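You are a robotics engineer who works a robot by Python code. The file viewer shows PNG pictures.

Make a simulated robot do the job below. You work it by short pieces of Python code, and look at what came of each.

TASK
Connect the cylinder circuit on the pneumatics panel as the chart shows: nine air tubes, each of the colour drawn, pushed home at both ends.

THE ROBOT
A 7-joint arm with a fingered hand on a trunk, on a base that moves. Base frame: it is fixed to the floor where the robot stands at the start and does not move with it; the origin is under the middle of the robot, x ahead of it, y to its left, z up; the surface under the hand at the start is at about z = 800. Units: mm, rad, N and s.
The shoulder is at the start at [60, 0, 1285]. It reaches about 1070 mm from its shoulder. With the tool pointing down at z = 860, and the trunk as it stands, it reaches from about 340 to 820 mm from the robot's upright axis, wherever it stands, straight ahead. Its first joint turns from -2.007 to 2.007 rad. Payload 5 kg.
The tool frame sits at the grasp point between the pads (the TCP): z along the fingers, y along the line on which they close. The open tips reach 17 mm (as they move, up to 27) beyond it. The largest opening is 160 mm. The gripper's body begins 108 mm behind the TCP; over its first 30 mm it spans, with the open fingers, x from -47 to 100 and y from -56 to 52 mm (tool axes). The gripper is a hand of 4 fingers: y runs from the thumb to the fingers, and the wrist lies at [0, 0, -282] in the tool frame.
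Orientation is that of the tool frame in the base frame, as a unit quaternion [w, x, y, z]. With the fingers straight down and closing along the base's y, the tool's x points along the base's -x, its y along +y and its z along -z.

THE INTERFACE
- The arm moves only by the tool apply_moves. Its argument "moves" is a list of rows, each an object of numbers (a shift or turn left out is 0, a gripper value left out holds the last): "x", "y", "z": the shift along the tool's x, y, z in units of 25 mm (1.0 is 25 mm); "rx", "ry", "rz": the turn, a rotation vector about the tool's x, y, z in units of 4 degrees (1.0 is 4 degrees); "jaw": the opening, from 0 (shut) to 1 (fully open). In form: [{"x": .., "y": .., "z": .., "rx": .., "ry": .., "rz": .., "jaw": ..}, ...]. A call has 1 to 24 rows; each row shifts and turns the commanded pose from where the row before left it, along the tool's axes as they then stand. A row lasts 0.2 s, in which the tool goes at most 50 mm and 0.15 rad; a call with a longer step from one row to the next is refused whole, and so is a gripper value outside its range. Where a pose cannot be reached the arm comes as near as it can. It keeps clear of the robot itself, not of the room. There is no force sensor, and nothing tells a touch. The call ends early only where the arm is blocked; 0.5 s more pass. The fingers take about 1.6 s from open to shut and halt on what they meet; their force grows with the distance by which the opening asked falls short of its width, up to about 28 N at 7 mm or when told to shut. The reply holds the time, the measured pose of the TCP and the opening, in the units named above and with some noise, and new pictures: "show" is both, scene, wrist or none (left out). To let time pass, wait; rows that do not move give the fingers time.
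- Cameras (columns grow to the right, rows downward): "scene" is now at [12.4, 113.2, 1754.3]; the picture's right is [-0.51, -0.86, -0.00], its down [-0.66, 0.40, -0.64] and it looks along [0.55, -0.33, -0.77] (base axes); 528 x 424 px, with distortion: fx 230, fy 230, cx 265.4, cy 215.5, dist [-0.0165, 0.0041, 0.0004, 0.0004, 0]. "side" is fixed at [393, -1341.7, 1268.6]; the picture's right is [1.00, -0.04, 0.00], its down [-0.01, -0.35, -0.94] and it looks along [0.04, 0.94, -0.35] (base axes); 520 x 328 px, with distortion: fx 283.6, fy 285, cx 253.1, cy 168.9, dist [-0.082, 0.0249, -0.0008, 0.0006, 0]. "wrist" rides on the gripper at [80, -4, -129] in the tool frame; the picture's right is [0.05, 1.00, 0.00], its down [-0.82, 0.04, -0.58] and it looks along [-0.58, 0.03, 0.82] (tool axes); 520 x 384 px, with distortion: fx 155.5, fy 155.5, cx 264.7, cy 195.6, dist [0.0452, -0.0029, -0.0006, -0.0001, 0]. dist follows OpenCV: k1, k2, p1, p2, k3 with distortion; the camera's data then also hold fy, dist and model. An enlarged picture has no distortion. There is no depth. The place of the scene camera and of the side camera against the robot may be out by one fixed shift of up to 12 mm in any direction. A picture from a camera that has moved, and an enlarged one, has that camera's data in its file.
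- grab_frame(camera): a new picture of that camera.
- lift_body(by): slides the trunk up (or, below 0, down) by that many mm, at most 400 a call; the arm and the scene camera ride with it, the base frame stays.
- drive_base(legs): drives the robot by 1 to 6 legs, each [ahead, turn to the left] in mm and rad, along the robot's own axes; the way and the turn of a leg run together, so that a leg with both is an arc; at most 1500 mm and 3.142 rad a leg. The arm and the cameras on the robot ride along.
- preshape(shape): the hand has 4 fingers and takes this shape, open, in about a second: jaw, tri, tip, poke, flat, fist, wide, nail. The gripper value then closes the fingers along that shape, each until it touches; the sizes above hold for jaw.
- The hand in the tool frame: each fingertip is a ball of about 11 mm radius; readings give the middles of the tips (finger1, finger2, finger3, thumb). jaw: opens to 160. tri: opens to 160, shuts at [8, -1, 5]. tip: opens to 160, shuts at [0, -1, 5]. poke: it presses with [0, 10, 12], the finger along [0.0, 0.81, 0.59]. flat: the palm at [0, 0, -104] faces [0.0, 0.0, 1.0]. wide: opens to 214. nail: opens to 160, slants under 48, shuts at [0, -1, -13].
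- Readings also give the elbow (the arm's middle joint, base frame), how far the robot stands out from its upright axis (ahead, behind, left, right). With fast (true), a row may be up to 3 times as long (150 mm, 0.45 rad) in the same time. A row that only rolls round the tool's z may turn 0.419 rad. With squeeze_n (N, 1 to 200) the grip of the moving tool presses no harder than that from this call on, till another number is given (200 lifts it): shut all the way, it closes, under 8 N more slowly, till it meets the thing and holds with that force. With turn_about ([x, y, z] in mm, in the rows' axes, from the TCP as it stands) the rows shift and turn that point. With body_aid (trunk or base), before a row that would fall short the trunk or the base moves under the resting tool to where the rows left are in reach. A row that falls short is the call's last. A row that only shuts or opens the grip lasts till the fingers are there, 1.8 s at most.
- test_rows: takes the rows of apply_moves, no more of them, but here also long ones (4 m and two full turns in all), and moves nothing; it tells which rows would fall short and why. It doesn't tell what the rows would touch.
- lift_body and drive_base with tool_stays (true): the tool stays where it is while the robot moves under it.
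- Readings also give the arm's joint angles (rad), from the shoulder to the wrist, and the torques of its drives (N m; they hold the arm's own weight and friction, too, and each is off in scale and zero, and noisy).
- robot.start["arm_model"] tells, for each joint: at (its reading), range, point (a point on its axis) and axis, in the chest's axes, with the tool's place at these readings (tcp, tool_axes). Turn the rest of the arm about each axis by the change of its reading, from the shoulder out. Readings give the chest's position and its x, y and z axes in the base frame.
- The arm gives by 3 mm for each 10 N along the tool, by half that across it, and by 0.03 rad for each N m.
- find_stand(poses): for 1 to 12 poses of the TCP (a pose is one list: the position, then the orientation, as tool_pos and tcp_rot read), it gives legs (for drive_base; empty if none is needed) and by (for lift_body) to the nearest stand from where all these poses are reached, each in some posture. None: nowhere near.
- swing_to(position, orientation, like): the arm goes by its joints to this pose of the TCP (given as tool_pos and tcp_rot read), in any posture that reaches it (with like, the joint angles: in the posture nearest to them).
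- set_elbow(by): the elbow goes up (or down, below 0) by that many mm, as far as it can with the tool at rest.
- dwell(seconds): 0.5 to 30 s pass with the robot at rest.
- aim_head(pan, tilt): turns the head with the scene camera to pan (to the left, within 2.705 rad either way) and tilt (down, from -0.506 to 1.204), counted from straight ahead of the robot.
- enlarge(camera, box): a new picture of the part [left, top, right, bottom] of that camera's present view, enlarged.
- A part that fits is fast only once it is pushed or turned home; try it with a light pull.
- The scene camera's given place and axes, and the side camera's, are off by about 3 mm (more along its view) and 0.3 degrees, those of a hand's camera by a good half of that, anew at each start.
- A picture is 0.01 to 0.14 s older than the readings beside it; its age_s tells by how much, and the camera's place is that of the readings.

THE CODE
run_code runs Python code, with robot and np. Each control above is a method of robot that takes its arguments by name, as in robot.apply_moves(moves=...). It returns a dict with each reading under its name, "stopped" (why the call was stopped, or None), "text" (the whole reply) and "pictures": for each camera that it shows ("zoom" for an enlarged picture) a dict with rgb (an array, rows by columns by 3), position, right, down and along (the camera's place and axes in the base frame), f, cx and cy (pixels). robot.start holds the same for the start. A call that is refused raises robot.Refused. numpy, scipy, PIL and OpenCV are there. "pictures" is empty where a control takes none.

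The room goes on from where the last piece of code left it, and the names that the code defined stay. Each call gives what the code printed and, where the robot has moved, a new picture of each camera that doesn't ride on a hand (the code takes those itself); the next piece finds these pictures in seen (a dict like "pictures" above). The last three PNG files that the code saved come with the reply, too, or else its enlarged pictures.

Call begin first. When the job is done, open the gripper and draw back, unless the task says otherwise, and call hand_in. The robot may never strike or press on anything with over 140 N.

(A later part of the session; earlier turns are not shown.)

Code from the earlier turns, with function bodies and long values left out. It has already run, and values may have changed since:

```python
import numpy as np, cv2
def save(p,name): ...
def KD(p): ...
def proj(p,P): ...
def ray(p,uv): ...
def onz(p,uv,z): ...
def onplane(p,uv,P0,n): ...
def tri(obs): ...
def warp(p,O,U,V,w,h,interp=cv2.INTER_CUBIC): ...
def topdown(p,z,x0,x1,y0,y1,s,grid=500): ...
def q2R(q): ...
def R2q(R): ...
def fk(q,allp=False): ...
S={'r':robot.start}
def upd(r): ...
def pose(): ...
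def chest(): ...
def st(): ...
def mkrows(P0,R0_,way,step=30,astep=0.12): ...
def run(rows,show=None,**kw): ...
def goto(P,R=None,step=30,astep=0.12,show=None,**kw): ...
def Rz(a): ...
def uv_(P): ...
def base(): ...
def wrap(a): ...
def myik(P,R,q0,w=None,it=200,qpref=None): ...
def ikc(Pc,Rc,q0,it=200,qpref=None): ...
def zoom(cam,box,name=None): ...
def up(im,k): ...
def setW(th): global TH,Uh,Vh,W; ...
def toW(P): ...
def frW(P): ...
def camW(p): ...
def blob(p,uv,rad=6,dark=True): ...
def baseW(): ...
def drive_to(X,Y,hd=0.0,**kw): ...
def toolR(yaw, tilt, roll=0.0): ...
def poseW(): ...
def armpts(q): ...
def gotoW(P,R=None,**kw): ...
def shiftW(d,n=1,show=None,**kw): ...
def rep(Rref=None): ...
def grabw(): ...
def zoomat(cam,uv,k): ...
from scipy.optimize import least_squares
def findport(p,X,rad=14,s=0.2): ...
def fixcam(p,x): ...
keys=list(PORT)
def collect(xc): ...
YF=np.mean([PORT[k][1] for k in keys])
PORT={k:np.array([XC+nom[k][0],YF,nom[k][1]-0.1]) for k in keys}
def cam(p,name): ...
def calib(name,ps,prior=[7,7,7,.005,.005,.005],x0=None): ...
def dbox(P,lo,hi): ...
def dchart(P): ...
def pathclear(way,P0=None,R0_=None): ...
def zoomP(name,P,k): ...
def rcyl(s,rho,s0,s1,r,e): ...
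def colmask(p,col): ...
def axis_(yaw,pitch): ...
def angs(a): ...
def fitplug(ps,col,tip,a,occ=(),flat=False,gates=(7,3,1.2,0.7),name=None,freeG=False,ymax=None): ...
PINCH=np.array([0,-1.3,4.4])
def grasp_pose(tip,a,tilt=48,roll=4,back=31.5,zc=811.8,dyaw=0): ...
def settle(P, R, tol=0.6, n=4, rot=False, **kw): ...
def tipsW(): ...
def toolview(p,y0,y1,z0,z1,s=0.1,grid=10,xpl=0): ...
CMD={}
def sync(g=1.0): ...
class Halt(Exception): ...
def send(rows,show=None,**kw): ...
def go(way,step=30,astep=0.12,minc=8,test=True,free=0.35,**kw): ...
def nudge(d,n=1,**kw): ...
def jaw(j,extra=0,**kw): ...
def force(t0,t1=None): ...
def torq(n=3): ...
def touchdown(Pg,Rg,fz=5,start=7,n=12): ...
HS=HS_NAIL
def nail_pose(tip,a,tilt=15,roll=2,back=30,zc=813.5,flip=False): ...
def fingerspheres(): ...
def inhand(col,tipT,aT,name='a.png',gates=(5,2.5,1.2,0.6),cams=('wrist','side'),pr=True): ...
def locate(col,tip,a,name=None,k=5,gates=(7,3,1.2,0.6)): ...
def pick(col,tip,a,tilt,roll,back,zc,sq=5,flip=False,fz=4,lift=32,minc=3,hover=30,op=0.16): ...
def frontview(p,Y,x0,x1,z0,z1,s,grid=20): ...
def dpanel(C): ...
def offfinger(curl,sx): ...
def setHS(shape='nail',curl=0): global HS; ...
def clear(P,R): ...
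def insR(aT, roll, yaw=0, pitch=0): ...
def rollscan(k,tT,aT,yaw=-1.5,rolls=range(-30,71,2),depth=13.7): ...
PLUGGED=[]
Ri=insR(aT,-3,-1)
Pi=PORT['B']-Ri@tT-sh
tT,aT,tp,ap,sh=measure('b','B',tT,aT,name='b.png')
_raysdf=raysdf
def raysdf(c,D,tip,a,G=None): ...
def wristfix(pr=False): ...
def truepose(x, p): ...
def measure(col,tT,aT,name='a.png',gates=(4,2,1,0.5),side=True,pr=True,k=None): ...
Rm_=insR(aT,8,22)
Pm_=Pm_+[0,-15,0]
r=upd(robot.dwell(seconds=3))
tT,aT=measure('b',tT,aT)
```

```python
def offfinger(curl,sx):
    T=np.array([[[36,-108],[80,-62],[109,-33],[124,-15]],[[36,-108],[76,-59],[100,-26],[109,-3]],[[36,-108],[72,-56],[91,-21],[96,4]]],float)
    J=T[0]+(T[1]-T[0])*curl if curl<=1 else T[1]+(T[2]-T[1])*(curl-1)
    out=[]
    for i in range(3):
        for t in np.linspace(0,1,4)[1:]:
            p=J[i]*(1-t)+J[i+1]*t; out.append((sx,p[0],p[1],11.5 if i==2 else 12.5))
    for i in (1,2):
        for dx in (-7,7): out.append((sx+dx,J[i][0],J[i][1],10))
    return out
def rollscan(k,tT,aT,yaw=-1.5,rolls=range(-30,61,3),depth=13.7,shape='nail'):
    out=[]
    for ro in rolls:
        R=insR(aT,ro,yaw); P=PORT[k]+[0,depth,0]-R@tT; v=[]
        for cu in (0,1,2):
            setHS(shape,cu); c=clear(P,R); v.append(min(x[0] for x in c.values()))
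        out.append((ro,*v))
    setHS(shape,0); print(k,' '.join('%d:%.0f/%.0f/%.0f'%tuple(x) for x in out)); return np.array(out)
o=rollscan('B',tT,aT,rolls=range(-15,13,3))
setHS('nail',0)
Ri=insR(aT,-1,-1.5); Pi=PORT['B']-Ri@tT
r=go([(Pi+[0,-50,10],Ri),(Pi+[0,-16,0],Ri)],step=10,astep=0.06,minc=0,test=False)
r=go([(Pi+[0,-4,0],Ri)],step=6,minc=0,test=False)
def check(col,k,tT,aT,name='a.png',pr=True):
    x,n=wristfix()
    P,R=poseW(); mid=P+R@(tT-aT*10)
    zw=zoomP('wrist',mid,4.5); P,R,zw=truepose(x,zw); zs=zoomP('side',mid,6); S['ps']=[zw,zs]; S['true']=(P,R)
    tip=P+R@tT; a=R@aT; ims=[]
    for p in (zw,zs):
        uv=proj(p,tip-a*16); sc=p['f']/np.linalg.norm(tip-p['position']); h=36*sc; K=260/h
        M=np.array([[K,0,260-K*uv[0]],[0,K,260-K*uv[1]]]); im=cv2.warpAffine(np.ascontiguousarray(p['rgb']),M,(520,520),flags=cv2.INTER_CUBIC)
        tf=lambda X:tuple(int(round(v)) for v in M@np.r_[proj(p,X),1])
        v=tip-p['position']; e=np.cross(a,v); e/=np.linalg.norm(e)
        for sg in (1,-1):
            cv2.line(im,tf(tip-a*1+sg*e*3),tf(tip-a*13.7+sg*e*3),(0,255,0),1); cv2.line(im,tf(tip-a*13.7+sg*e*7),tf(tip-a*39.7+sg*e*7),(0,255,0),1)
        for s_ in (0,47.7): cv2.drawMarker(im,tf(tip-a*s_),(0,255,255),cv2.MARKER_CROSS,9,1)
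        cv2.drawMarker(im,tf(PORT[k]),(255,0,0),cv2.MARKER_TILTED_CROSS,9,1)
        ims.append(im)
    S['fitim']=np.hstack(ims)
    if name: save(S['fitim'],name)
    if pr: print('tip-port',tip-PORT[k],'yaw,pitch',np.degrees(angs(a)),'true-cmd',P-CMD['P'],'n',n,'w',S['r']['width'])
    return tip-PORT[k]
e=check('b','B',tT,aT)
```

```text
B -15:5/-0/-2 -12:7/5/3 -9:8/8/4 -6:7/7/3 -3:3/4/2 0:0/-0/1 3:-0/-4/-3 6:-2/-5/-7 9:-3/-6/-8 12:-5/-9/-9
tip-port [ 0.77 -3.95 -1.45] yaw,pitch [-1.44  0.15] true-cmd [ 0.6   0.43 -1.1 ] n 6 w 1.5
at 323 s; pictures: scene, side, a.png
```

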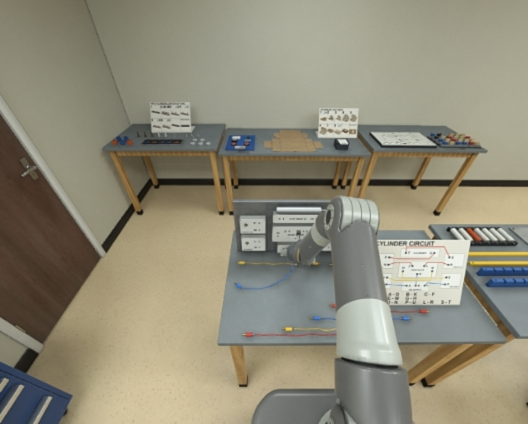

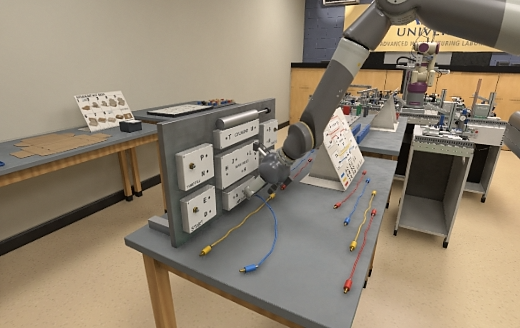

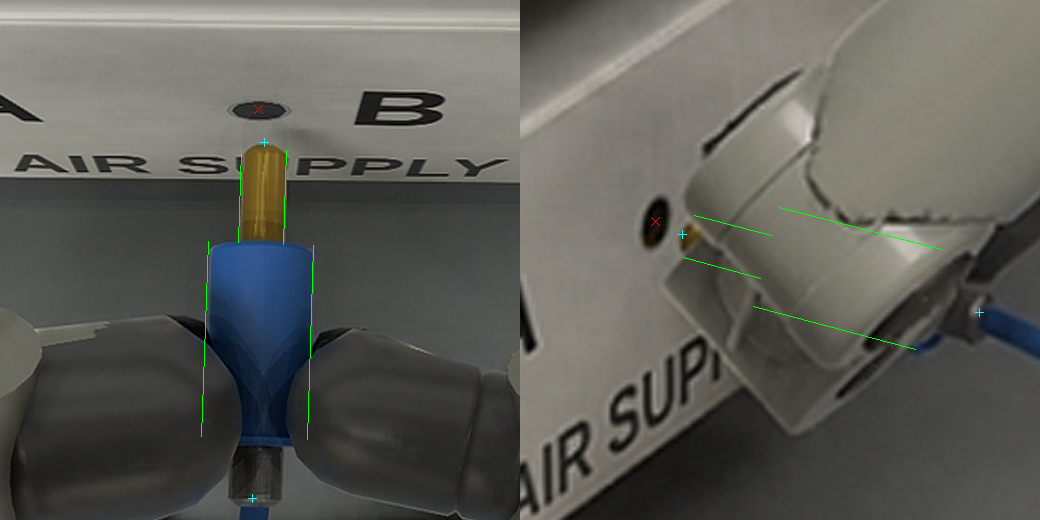

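```python
Ri=insR(aT,-4,-1.5); Pi=PORT['B']-Ri@tT+[-0.5,0,1.0]
r=go([(Pi+[0,-2.5,0],Ri)],step=6,minc=-3,test=False,free=0)
e=check('b','B',tT,aT,name=None); t0=torq()
for i in range(4):
    r=nudge([0,2.5,0]); F=force(t0,torq(2)); P,R=poseW(); print(P+R@tT-PORT['B'],F,r['width'])
    if F[1]<-4: break
e=check('b','B',tT,aT)
```

```text
tip-port [-2.92 -3.81  1.14] yaw,pitch [-1.4  -0.35] true-cmd [-2.36 -1.32  0.33] n 6 w 1.5
[-0.17  1.79  2.32] [-0.07  1.48 -1.5 ] 1.5
[-0.62  2.69  2.02] [ 0.48 -0.95 -0.75] 1.6
[-0.37  4.88  2.01] [ 0.42 -2.33 -0.56] 1.6
[-0.54  4.77  1.31] [-0.37 -2.17 -1.99] 1.4
tip-port [-0.77  4.75  1.22] yaw,pitch [-1.48 -0.38] true-cmd [-0.25 -2.76  0.42] n 4 w 1.4
at 328 s; pictures: scene, side, a.png
```

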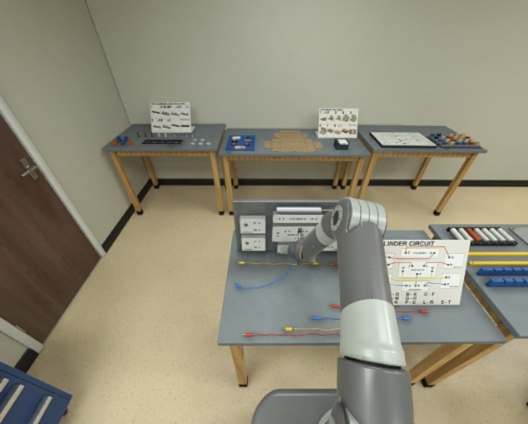

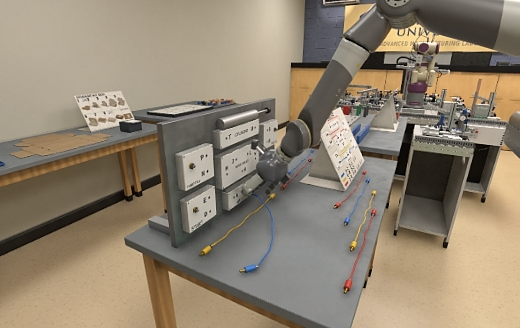

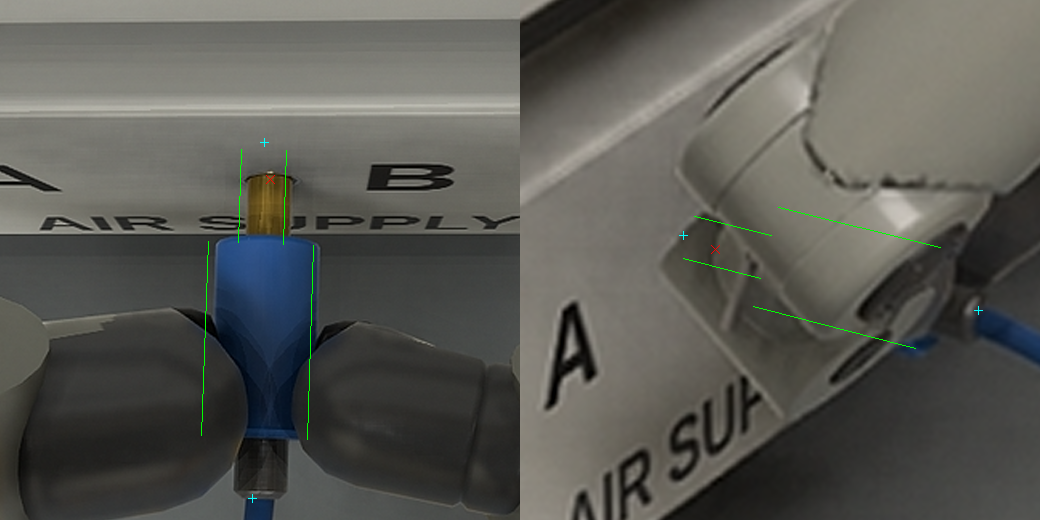

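```python
nudge([0.6,0.5,-0.8])
for i in range(9):
    r=nudge([0,2,0]); F=force(t0,torq(2)); P,R=poseW(); print((CMD['P']+CMD['R']@tT-PORT['B'])[1].round(1),P+R@tT-PORT['B'],F,r['width'],r['fingertips'][0])
    if F[1]<-10: break
e=check('b','B',tT,aT)
```

```text
10.0 [-0.41  9.13  1.62] [-1.04 -3.14 -0.43] 1.5 [29.4, 95.3, 5.2]
12.0 [-0.94  9.44  0.24] [-1.34 -8.07  1.33] 1.5 [29.4, 95.3, 5.2]
14.0 [-0.88  9.09  0.19] [-1.56 -7.43 -1.46] 1.5 [29.4, 95.3, 5.2]
16.0 [-1.    9.58  0.01] [  0.13 -10.59  -0.29] 1.4 [29.4, 95.3, 5.2]
tip-port [-0.81  9.42  0.69] yaw,pitch [-1.38 -0.42] true-cmd [-0.85 -6.58  0.7 ] n 4 w 1.4
at 331 s; pictures: scene, side, a.png
```

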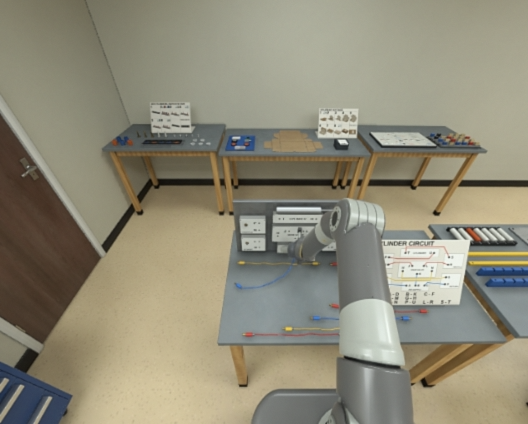

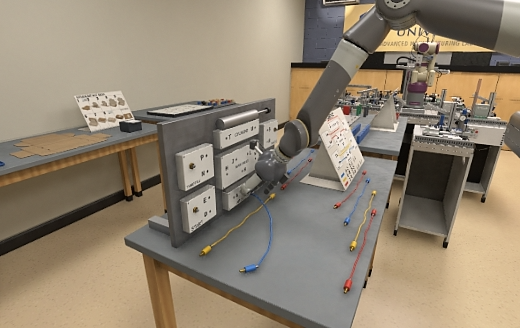

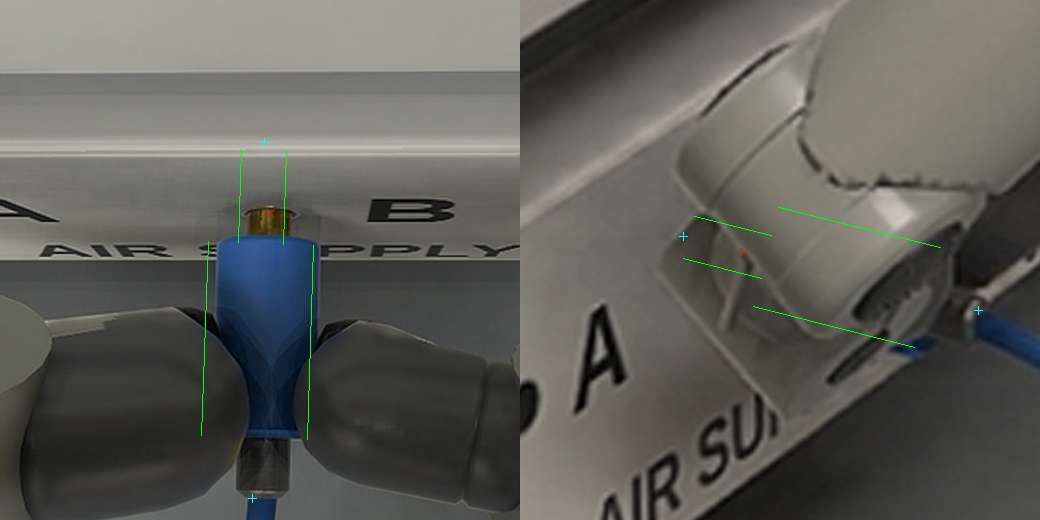

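```python
setHS('nail',2); P,R=S['true']; print(clear(P,R)); C=P+HS[:,:3]@R.T; d=dpanel(C)-HS[:,3]; print([(tuple(HS[i]),round(d[i],1)) for i in np.argsort(d)[:4]].__repr__().replace('np.float64','')); setHS('nail',0)
print(torq()-t0)
zs=zoomP('side',PORT['B']+[30,-30,60],3.5); save(up(zs,2),'a.png')
save(up(zoom('wrist',[200,60,480,260]),2),'b.png')
```

```text
{'table': (17.3, 34), 'panel': (2.9, 19), 'nuts': (123.1, 21), 'chart': (99.0, 0)}
[(((30.0), (92.66666666666667), (-12.666666666666668), (11.5)), (2.9)), (((30.0), (94.33333333333334), (-4.333333333333334), (11.5)), (3.0)), (((30.0), (91.0), (-21.0), (12.5)), (3.7)), (((30.0), (96.0), (4.0), (11.5)), (4.3))]
[-0.48 -4.97  0.36 -6.18 -0.22 -1.91 -0.03]
at 332 s; pictures: scene, side, a.png, b.png
```

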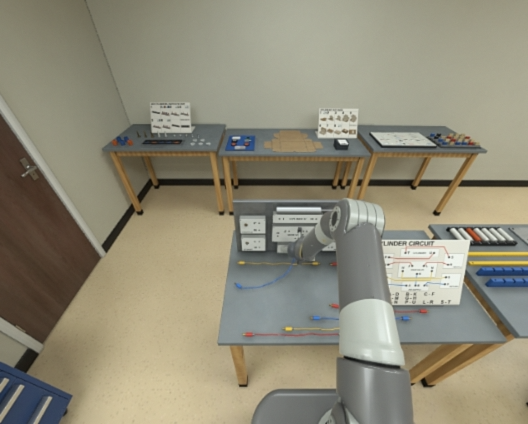

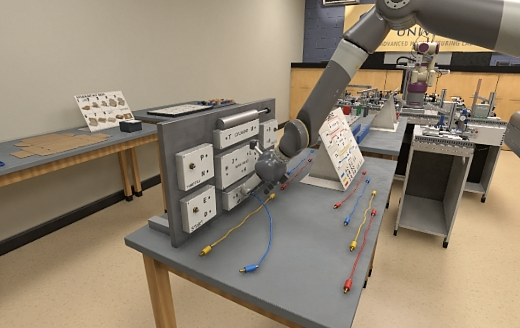

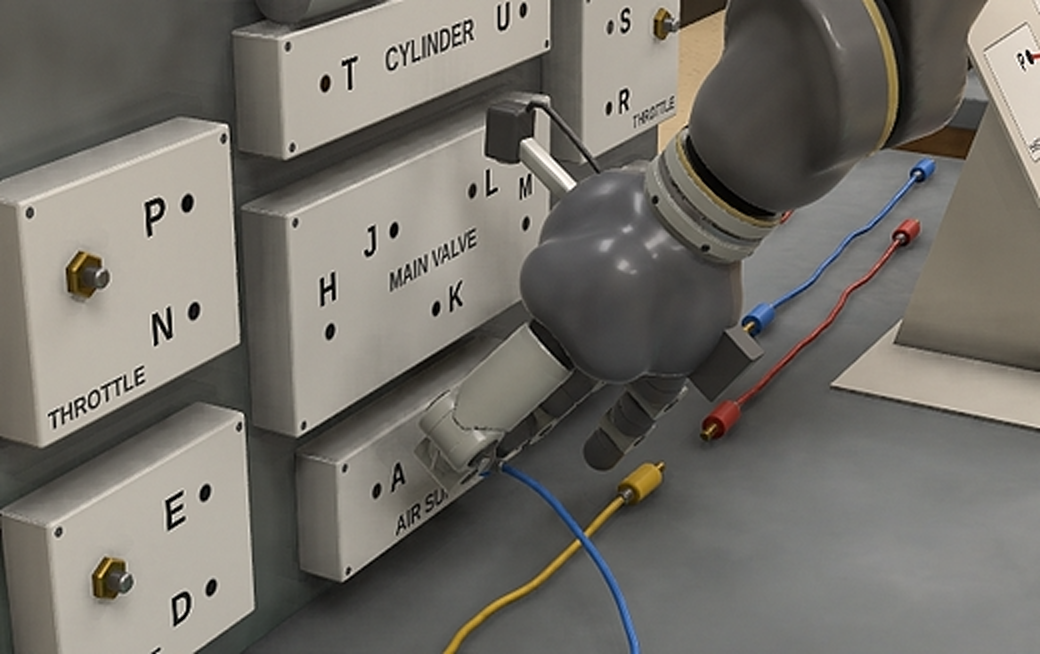

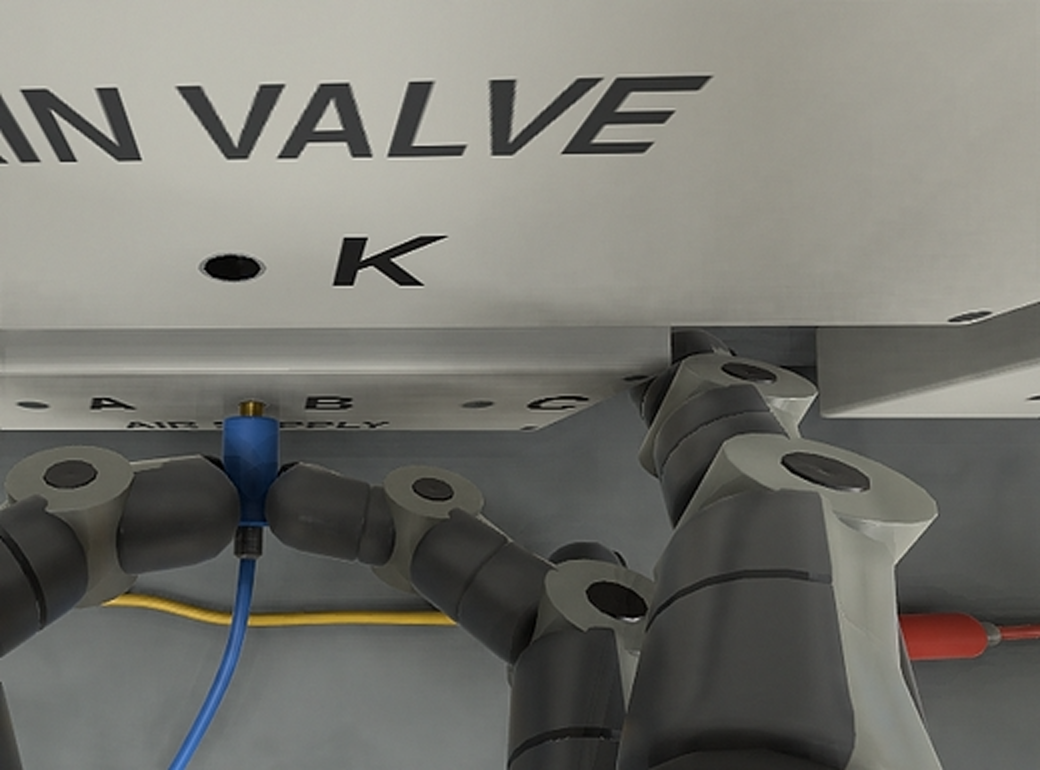

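```python
for i in range(8):
    r=nudge([0,2,0]); F=force(t0,torq(2)); P,R=poseW(); d=P+R@tT-PORT['B']; print((CMD['P']+CMD['R']@tT-PORT['B'])[1].round(1),d,F,r['width'],round(r['joint torques'][6]-t0[6],2))
    if F[1]<-25 or d[1]>13: break
e=check('b','B',tT,aT)
```

```text
18.0 [-1.08 15.64 -0.39] [ 1.39 -8.02  1.78] 1.3 -0.06
tip-port [-2.35 16.46 -0.05] yaw,pitch [-1.5  -0.32] true-cmd [-2.45 -1.55 -0.08] n 2 w 1.2
at 333 s; pictures: scene, side, a.png
```

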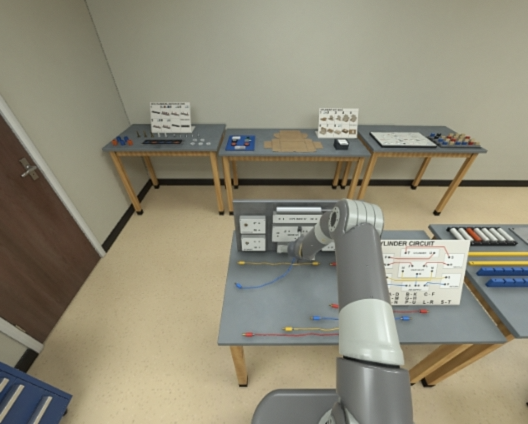

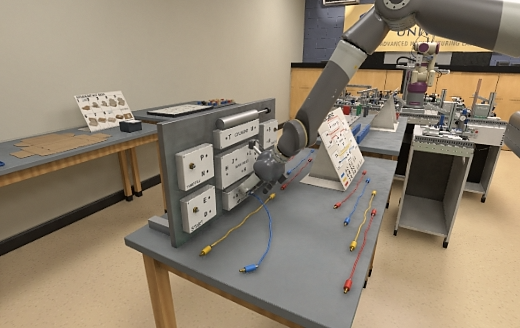

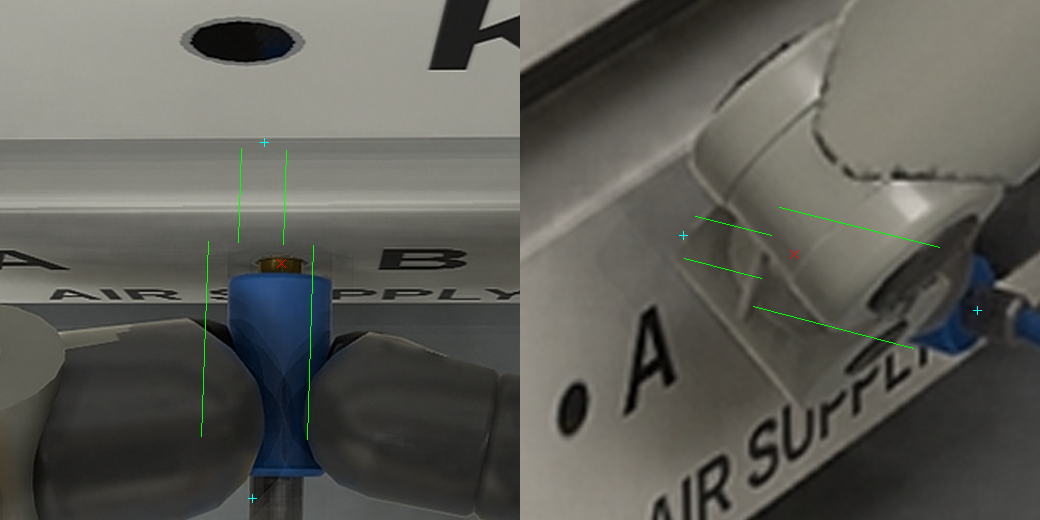

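```python
nudge([0,-2.5,0]); r=jaw(0.15); print(r['width'],r['fingertips'])
w1=zoomP('wrist',PORT['B']+[0,-15,0],4.5)
nudge([0,-25,25],4); 
def portfit(k,col,name='a.png',depth=12,side=True,extra=()):
    x,n=wristfix(); zw=zoomP('wrist',PORT[k]+[0,-12,0],5); P,R,zw=truepose(x,zw)
    ps=[zw]+([zoomP('side',PORT[k]+[0,-12,0],6)] if side else [])+list(extra); S['ps']=ps
    tip,a,info=fitplug(ps,col,PORT[k]+[0,depth,0],np.array([0,1.,0]),occ=fingerspheres(),gates=(2.5,1.2,0.6,0.4),name=name)
    f=tip-a*13.7; print(k,'front',f-PORT[k],'yaw,pitch',np.degrees(angs(a)),info); return tip,a
go([(CMD['P']+[0,-40,30],CMD['R'])],minc=0,test=False)
tip,a=portfit('B','b')
save(up(w1,2),'b.png')
```

```text
23.8 [[30.2, 123.3, -15.4], [0.8, 23.1, -11.1], [-30.1, 124.4, -14.0], [0.1, -24.9, -13.9]]
B front [ 0.04 -2.29 -0.09] yaw,pitch [-1.05  1.8 ] [(179, 260, 0.15), (129, 381, 0.23)]
at 337 s; pictures: scene, side, a.png, b.png
```

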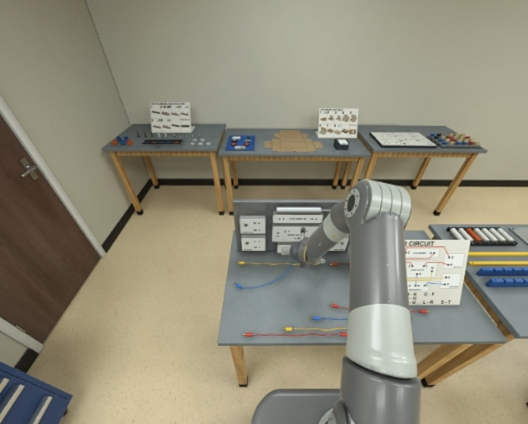

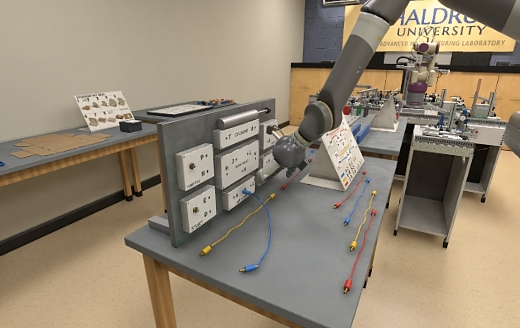

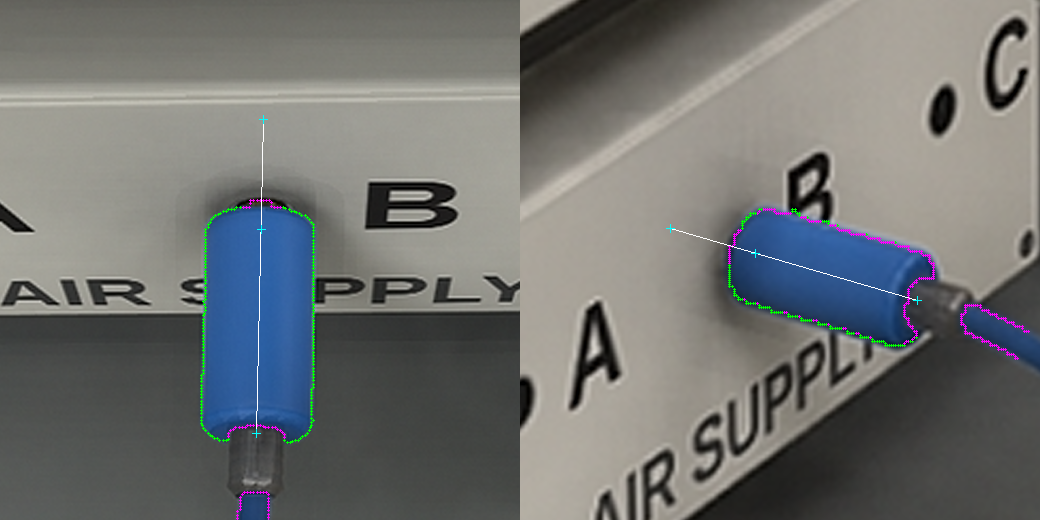

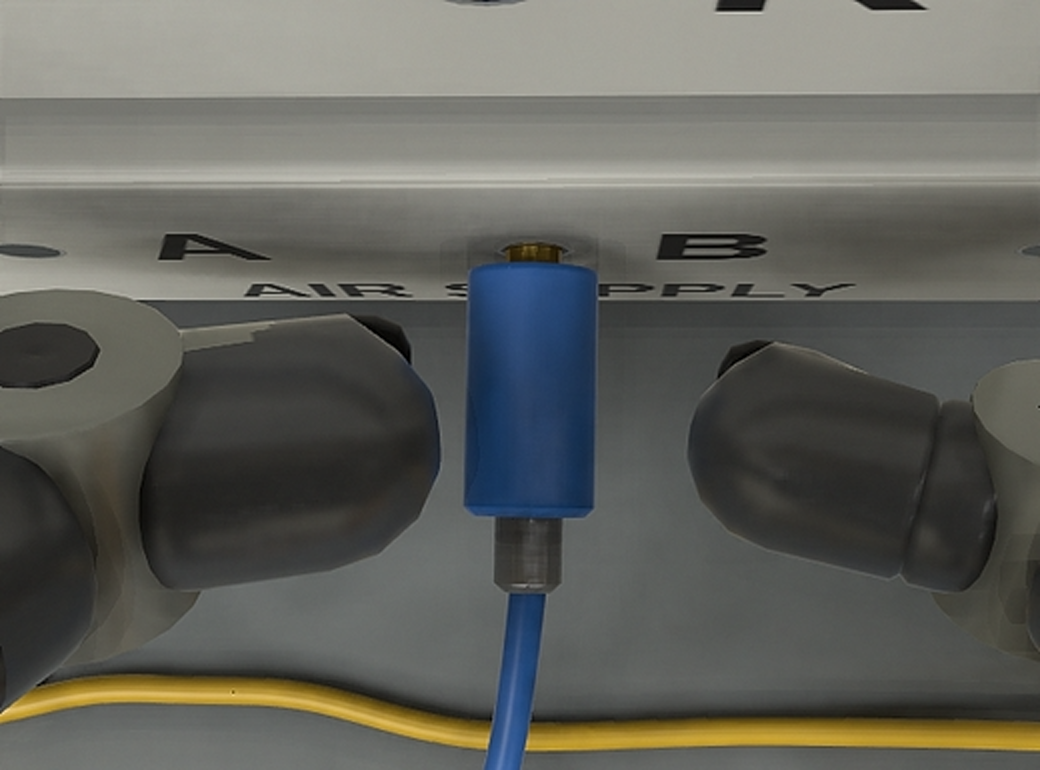

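```python
go([(CMD['P']+[0,-20,20],CMD['R'])],minc=0,test=False)
r=upd(robot.preshape(shape='tip')); jaw(0.15); setHS('tip',0)
Rp=toolR(0,55,0); gap=2.3
Pp=PORT['B']+[0,-26-gap-11,0]-Rp@PINCH
go([(Pp+[0,-10,25],Rp),(Pp,Rp)],step=10,astep=0.06,minc=3)
r=jaw(0.04,1); print(r['width'],r['fingertips']); t0=torq()
w0=zoomP('wrist',PORT['B']+[0,-20,0],4.5)
for i in range(12):
    r=nudge([0,2,0]); F=force(t0,torq(2)); P,R=poseW(); d=P+R@PINCH-PORT['B']; print((CMD['P']+CMD['R']@PINCH-PORT['B'])[1].round(1),d,F,r['width'],r['fingertips'][0])
    if F[1]<-22 : break
w1=zoomP('wrist',PORT['B']+[0,-20,0],4.5)
save(np.hstack([w0['rgb'],w1['rgb']]),'a.png')
```

```text
6.1 [[30.3, 111.1, -4.1], [-0.3, 9.6, 4.7], [-29.6, 112.2, -5.4], [0.5, -15.5, 3.2]]
-37.7 [  0.49 -38.48   0.58] [-0.32 -0.23 -0.05] 5.7 [30.1, 121.6, -11.6]
-35.7 [ -1.8  -36.74   0.48] [-0.31 -3.22  1.54] 5.8 [30.1, 121.6, -11.6]
-33.7 [ -1.03 -34.59  -0.32] [-0.81 -0.35 -0.81] 5.4 [30.1, 121.6, -11.6]
-31.7 [ -0.31 -34.02   0.28] [-0.21 -2.09  0.52] 5.4 [30.1, 121.6, -11.6]
-29.7 [ -0.33 -33.44   0.17] [-0.07 -5.14  1.47] 5.4 [30.1, 121.6, -11.6]
-27.7 [  1.03 -32.23  -0.13] [ 0.34 -8.95  1.81] 5.5 [30.1, 121.6, -11.6]
-25.7 [  1.12 -31.82  -0.63] [ 0.27 -9.02  1.04] 6.0 [30.1, 121.6, -11.6]
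-23.7 [ -0.81 -30.08  -0.93] [  0.66 -10.35   1.04] 6.1 [30.1, 121.6, -11.6]
-21.7 [  0.13 -29.13  -0.63] [  0.11 -14.73   3.47] 6.2 [30.1, 121.6, -11.6]
-19.7 [  0.22 -28.72  -0.54] [  0.32 -16.83   2.54] 6.8 [30.1, 121.6, -11.6]
-17.7 [  0.01 -28.03  -1.24] [  0.46 -20.19   2.46] 6.7 [30.5, 120.3, -10.9]
-15.7 [ -0.02 -27.82  -1.36] [  0.28 -22.2    2.26] 6.9 [29.3, 117.6, -9.9]
at 357 s; pictures: scene, side, a.png
```

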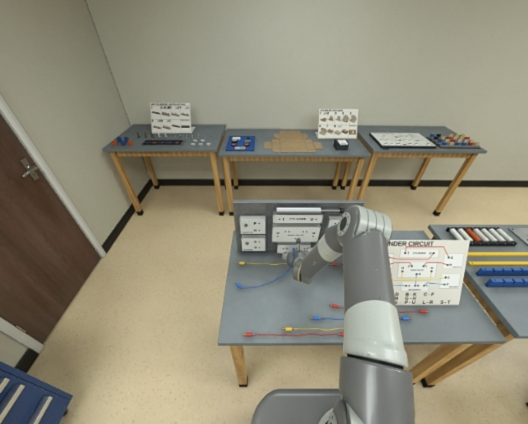

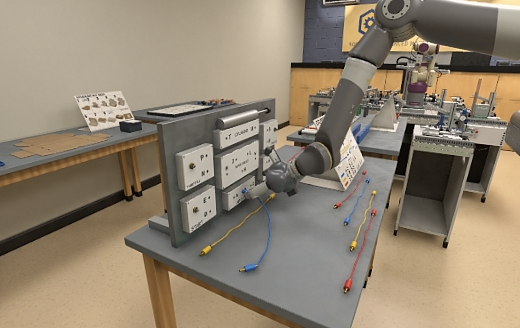

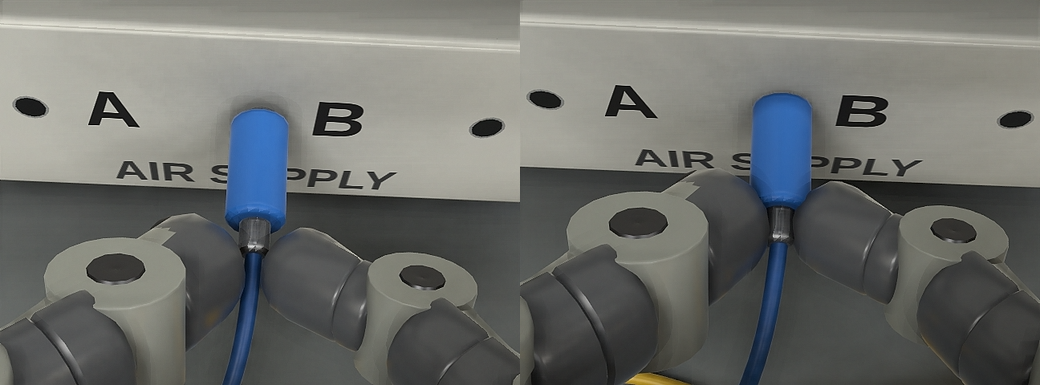

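```python
nudge([0,-16,0],4); jaw(0.15); nudge([0,-20,20],3)
go([(PORT['B']+[0,-75,55],toolR(0,45,0))],minc=3,test=False)
tip,a=portfit('B','b')
```

```text
B front [0.1  0.23 0.04] yaw,pitch [-0.3  0.4] [(173, 272, 0.17), (135, 394, 0.21)]
at 362 s; pictures: scene, side, a.png
```

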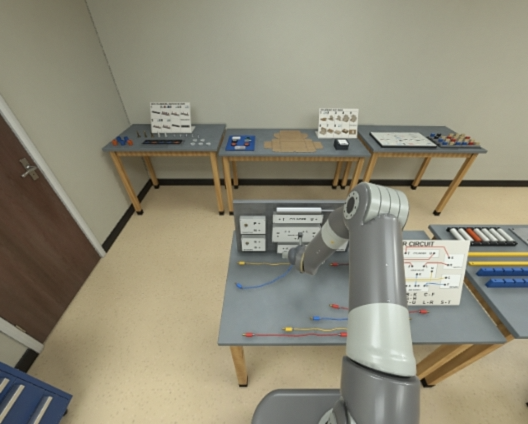

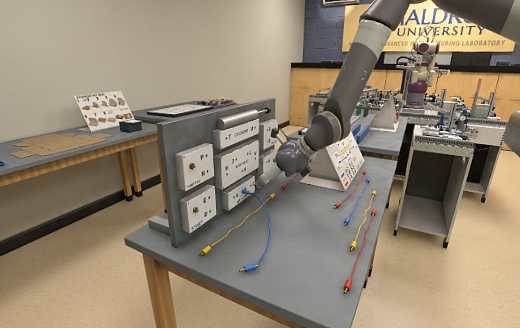

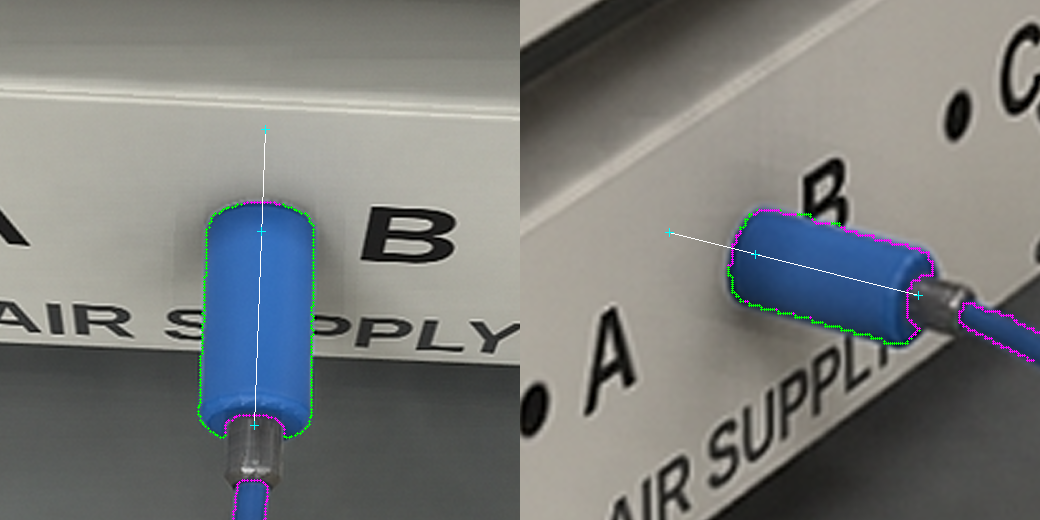

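```python
Rp=toolR(0,55,0); Pp=PORT['B']+[0,-20,0]-Rp@PINCH
go([(Pp+[0,-15,25],Rp),(Pp,Rp)],step=10,astep=0.06,minc=1)
t0=torq(); r=jaw(0,2,squeeze_n=8); print(r['width'],force(t0,torq(2)))
for i in range(4):
    r=nudge([0,-1.5,0]); F=force(t0,torq(2)); P,R=poseW(); print((CMD['P']+CMD['R']@PINCH-PORT['B'])[1].round(1),P+R@PINCH-PORT['B'],F)
    if F[1]>4.5: break
nudge([0,2,0]); jaw(0.15,squeeze_n=200); nudge([0,-20,20],3)
go([(PORT['B']+[0,-75,55],toolR(0,45,0))],minc=3,test=False)
tip,a=portfit('B','b',name=None); PLUGGED=['B']
go([([-250,-760,1020],toolR(40,30,0))])
def overview(name='a.png',box=(-540,140,-1040,-560),z=807,cams=('scene','side','wrist'),s=1.0):
    ims=[]; cx=[(box[0]+box[1])/2,(box[2]+box[3])/2,z]
    for c in cams:
        p=zoomP(c,cx,{'scene':2.6,'side':2.2,'wrist':1.01}[c]); S['ov_'+c]=p; ims.append(topdown(p,z,box[0],box[1],box[2],box[3],s,100))
    save(np.vstack(ims) if len(ims)<3 else np.vstack([np.hstack(ims[:2]),np.hstack([ims[2],np.zeros_like(ims[2])])]),name)
overview()
```

```text
8.2 [-0.34 -2.37  2.28]
-21.6 [ -0.71 -20.17  -0.51] [-0.1   0.64  1.15]
-23.1 [ -0.79 -20.58  -0.41] [-0.28  3.52  2.15]
-24.6 [ -1.11 -22.32  -0.11] [-0.08  5.43  1.25]
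B front [0.13 0.23 0.05] yaw,pitch [-0.47  0.91] [(173, 271, 0.18), (141, 393, 0.21)]
at 374 s; pictures: scene, side, a.png
```

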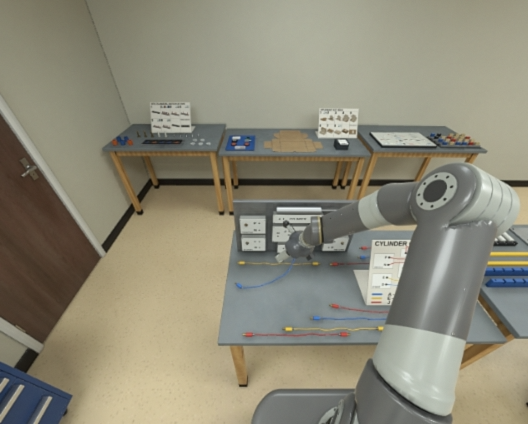

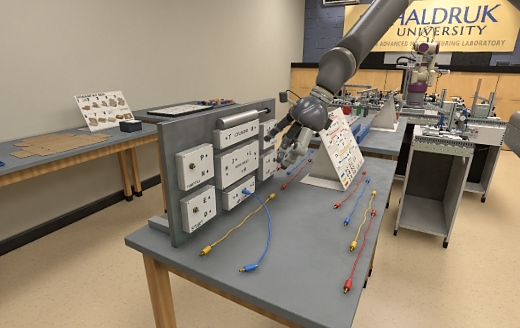

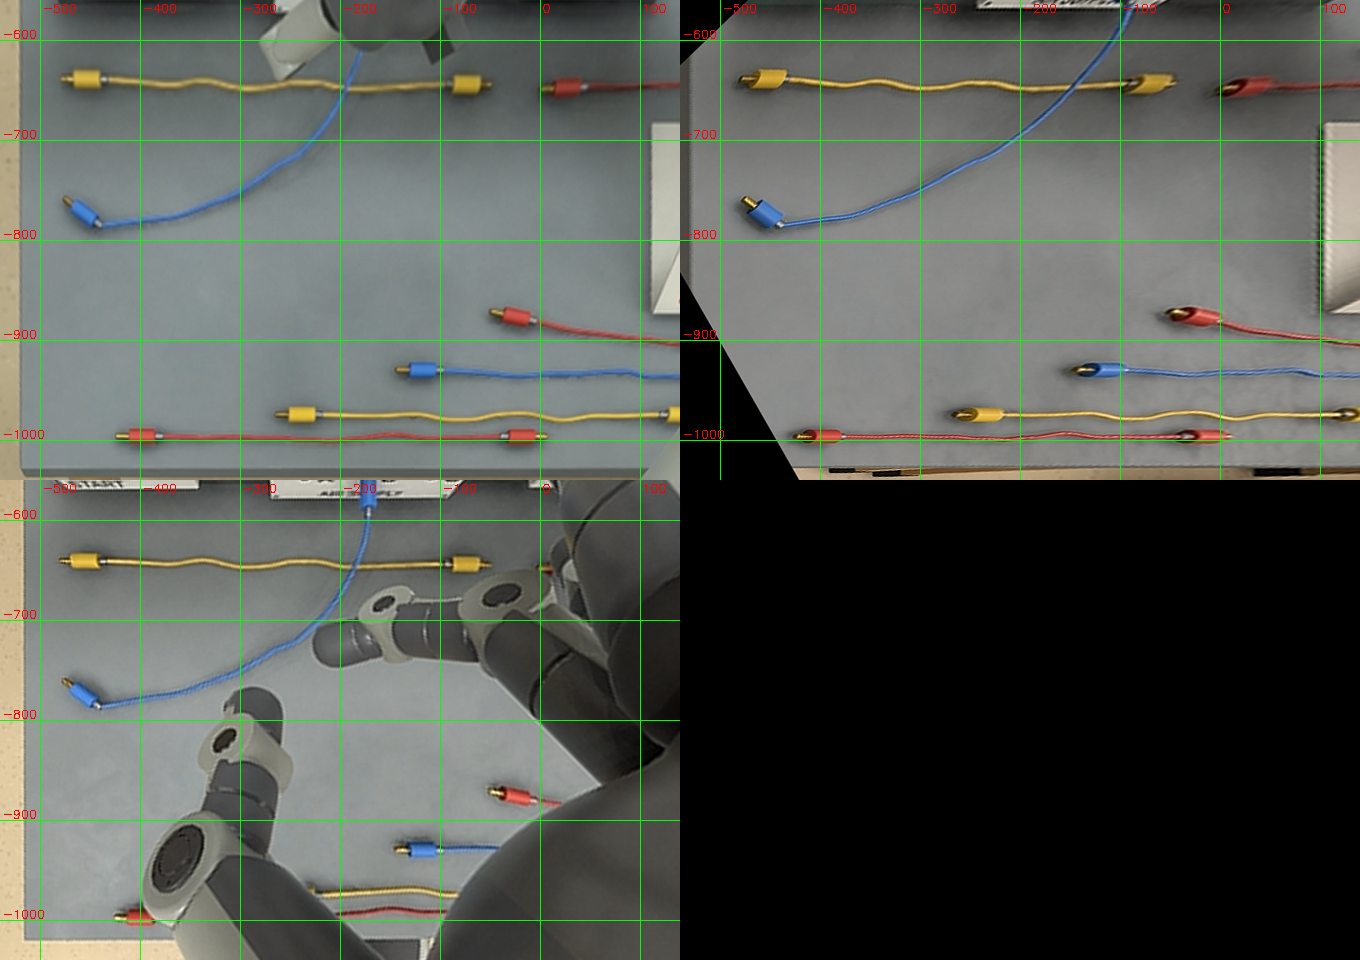

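```python
r=upd(robot.preshape(shape='nail')); jaw(0.16); setHS('nail',0)
tip=np.array([-476,-757,807.]); a=axis_(np.radians(53),0)
Pg,Rg=nail_pose(tip,a,47,7,33,815.5); print(clear(Pg,Rg))
go([(Pg+[40,-20,110],Rg),(Pg+[0,0,50],Rg)]); st()
tip,a=locate('b',tip,a)
tT,aT=pick('b',tip,a,47,7,33,815.5)
r=jaw(0,1,squeeze_n=12)
tT,aT,tp,ap=inhand('b',tT,aT,name='a.png')
save(up(S['w0'],2),'b.png')
```

```text
{'table': (-1.2, 34), 'panel': (71.1, 21), 'nuts': (66.9, 21), 'chart': (99.0, 0), 'plugs': (171.6, 34)}
{'time': 380.6, 'tool_pos': [404.9, -795.4, 856.6], 'tcp_rot': [-0.402, -0.189, 0.896, -0.018], 'width': 23.7, 'joint angles': [0.216, 1.222, 0.543, 1.888, -0.202, -0.538, 0.915], 'robot x, y, heading': [1100.2, -909.7, 2.568], 'chest position': [1101.0, -911.3, 1285.4], 'elbow': [770.7, -627.1, 1383.9]}
located [-477.28 -758.65  807.  ] 53.2 [(202, 258, 0.19)]
located [-476.19 -757.94  806.99] 53.3 [(216, 275, 0.15)]
touch -2.8 [ 0.69 -2.03  0.23] [818.44 811.52 812.86] [0.01 0.88 4.73]
closed 6.1 [[29.7, 103.9, 0.3], [0.2, 12.5, -11.9], [-30.0, 119.9, -10.9], [0.7, -17.7, -13.5]] [816.   808.16 813.31] [1.96 0.63 6.02]
lifted 5.6 [[29.7, 109.1, -3.2], [0.2, 11.7, -10.7], [-30.1, 108.5, -2.5], [0.7, -17.7, -13.5]]
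tip [-478.57 -759.68  835.9 ] yaw,pitch [51.91 -1.31] alpha 41.5 skew 1.0 pinch-to-tip 34.4 off [-6.28 -3.84  5.64] [(158, 261, 0.21), (333, 408, 0.18)] w 5.6
at 391 s; pictures: scene, side, a.png, b.png
```

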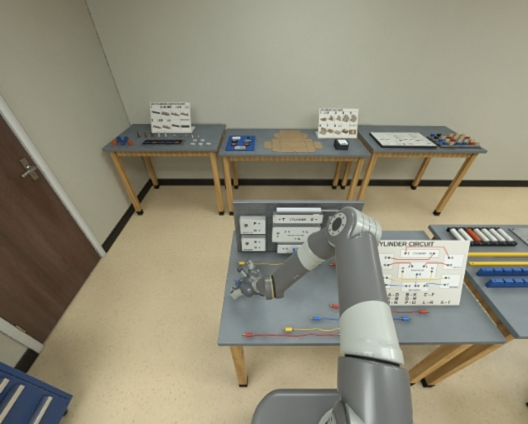

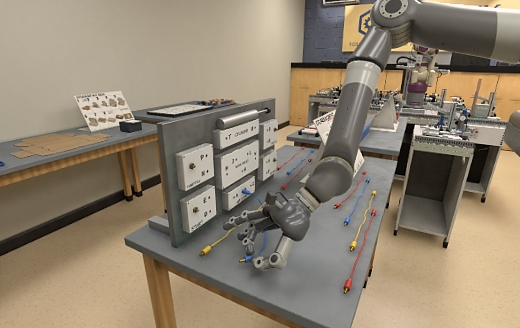

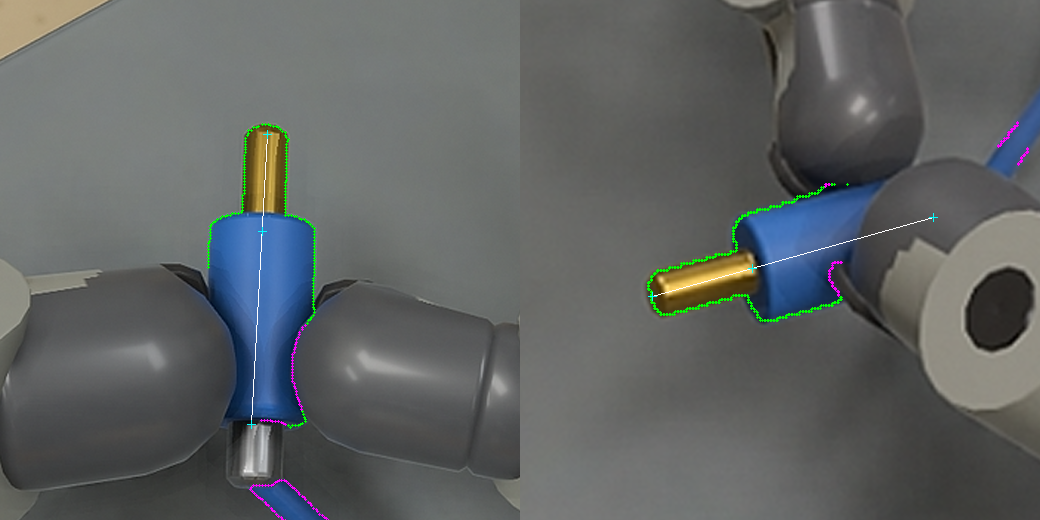

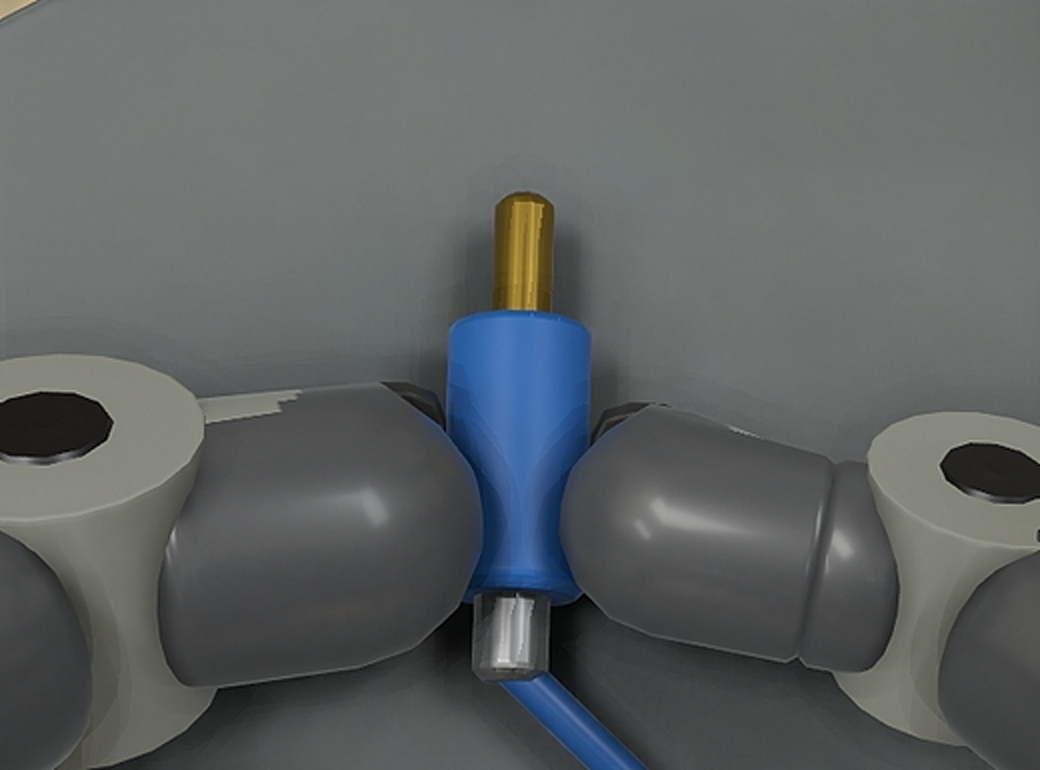

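```python
def tipway(X,R,tT): return (np.array(X,float)-R@tT,R)
setHS('nail',1)
Rm_=insR(aT,8,24)
way=[tipway([-440,-770,900],insR(aT,7,45),tT),tipway([-300,-760,950],insR(aT,7,25),tT),tipway(PORT['K']+[0,-70,10],Rm_,tT)]
print(pathclear(way,CMD['P'],CMD['R']))
go(way,step=15,astep=0.08,minc=5)
tT,aT=measure('b',tT,aT)
o=rollscan('K',tT,aT,yaw=-2.5,depth=10)
zs=zoomP('side',[-220,-700,880],2.5); save(up(zs,2),'b.png')
```

```text
{'table': (27.2, 34), 'panel': (18.9, 21), 'nuts': (64.4, 21), 'chart': (99.0, 0), 'plugs': (96.0, 7)}
wristfix EDJHAJLMKAC [-1.05  1.03 -0.29] [-0.04 -0.01  0.01] res 0.20031792175250018
tip [-182.75 -658.68  943.93] yaw,pitch [25.62  2.64] al 44.5 skew -0.3 tT [17.6  -2.53 16.83] [(69, 238, 0.17), (189, 210, 0.25)] true-cmd [-1.04 -2.55 -0.04] w 5.3
K -30:5/-3/-7 -27:5/-5/-10 -24:5/-10/-12 -21:5/-11/-16 -18:6/-11/-16 -15:6/-11/-16 -12:6/-11/-16 -9:6/-11/-16 -6:5/-11/-16 -3:4/-11/-16 0:3/-11/-16 3:2/-11/-16 6:0/-11/-16 9:-1/-11/-16 12:-2/-11/-17 15:-2/-11/-17 18:-2/-11/-17 21:-2/-11/-17 24:-2/-12/-17 27:-1/-12/-17 30:2/-12/-17 33:0/-12/-17 36:-2/-8/-18 39:-4/-4/-16 42:-4/-1/-12 45:-4/-4/-9 48:-4/-6/-6 51:-4/-9/-4 54:-5/-12/-4 57:-5/-14/-5 60:-5/-14/-5
at 397 s; pictures: scene, side, a.png, b.png
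```

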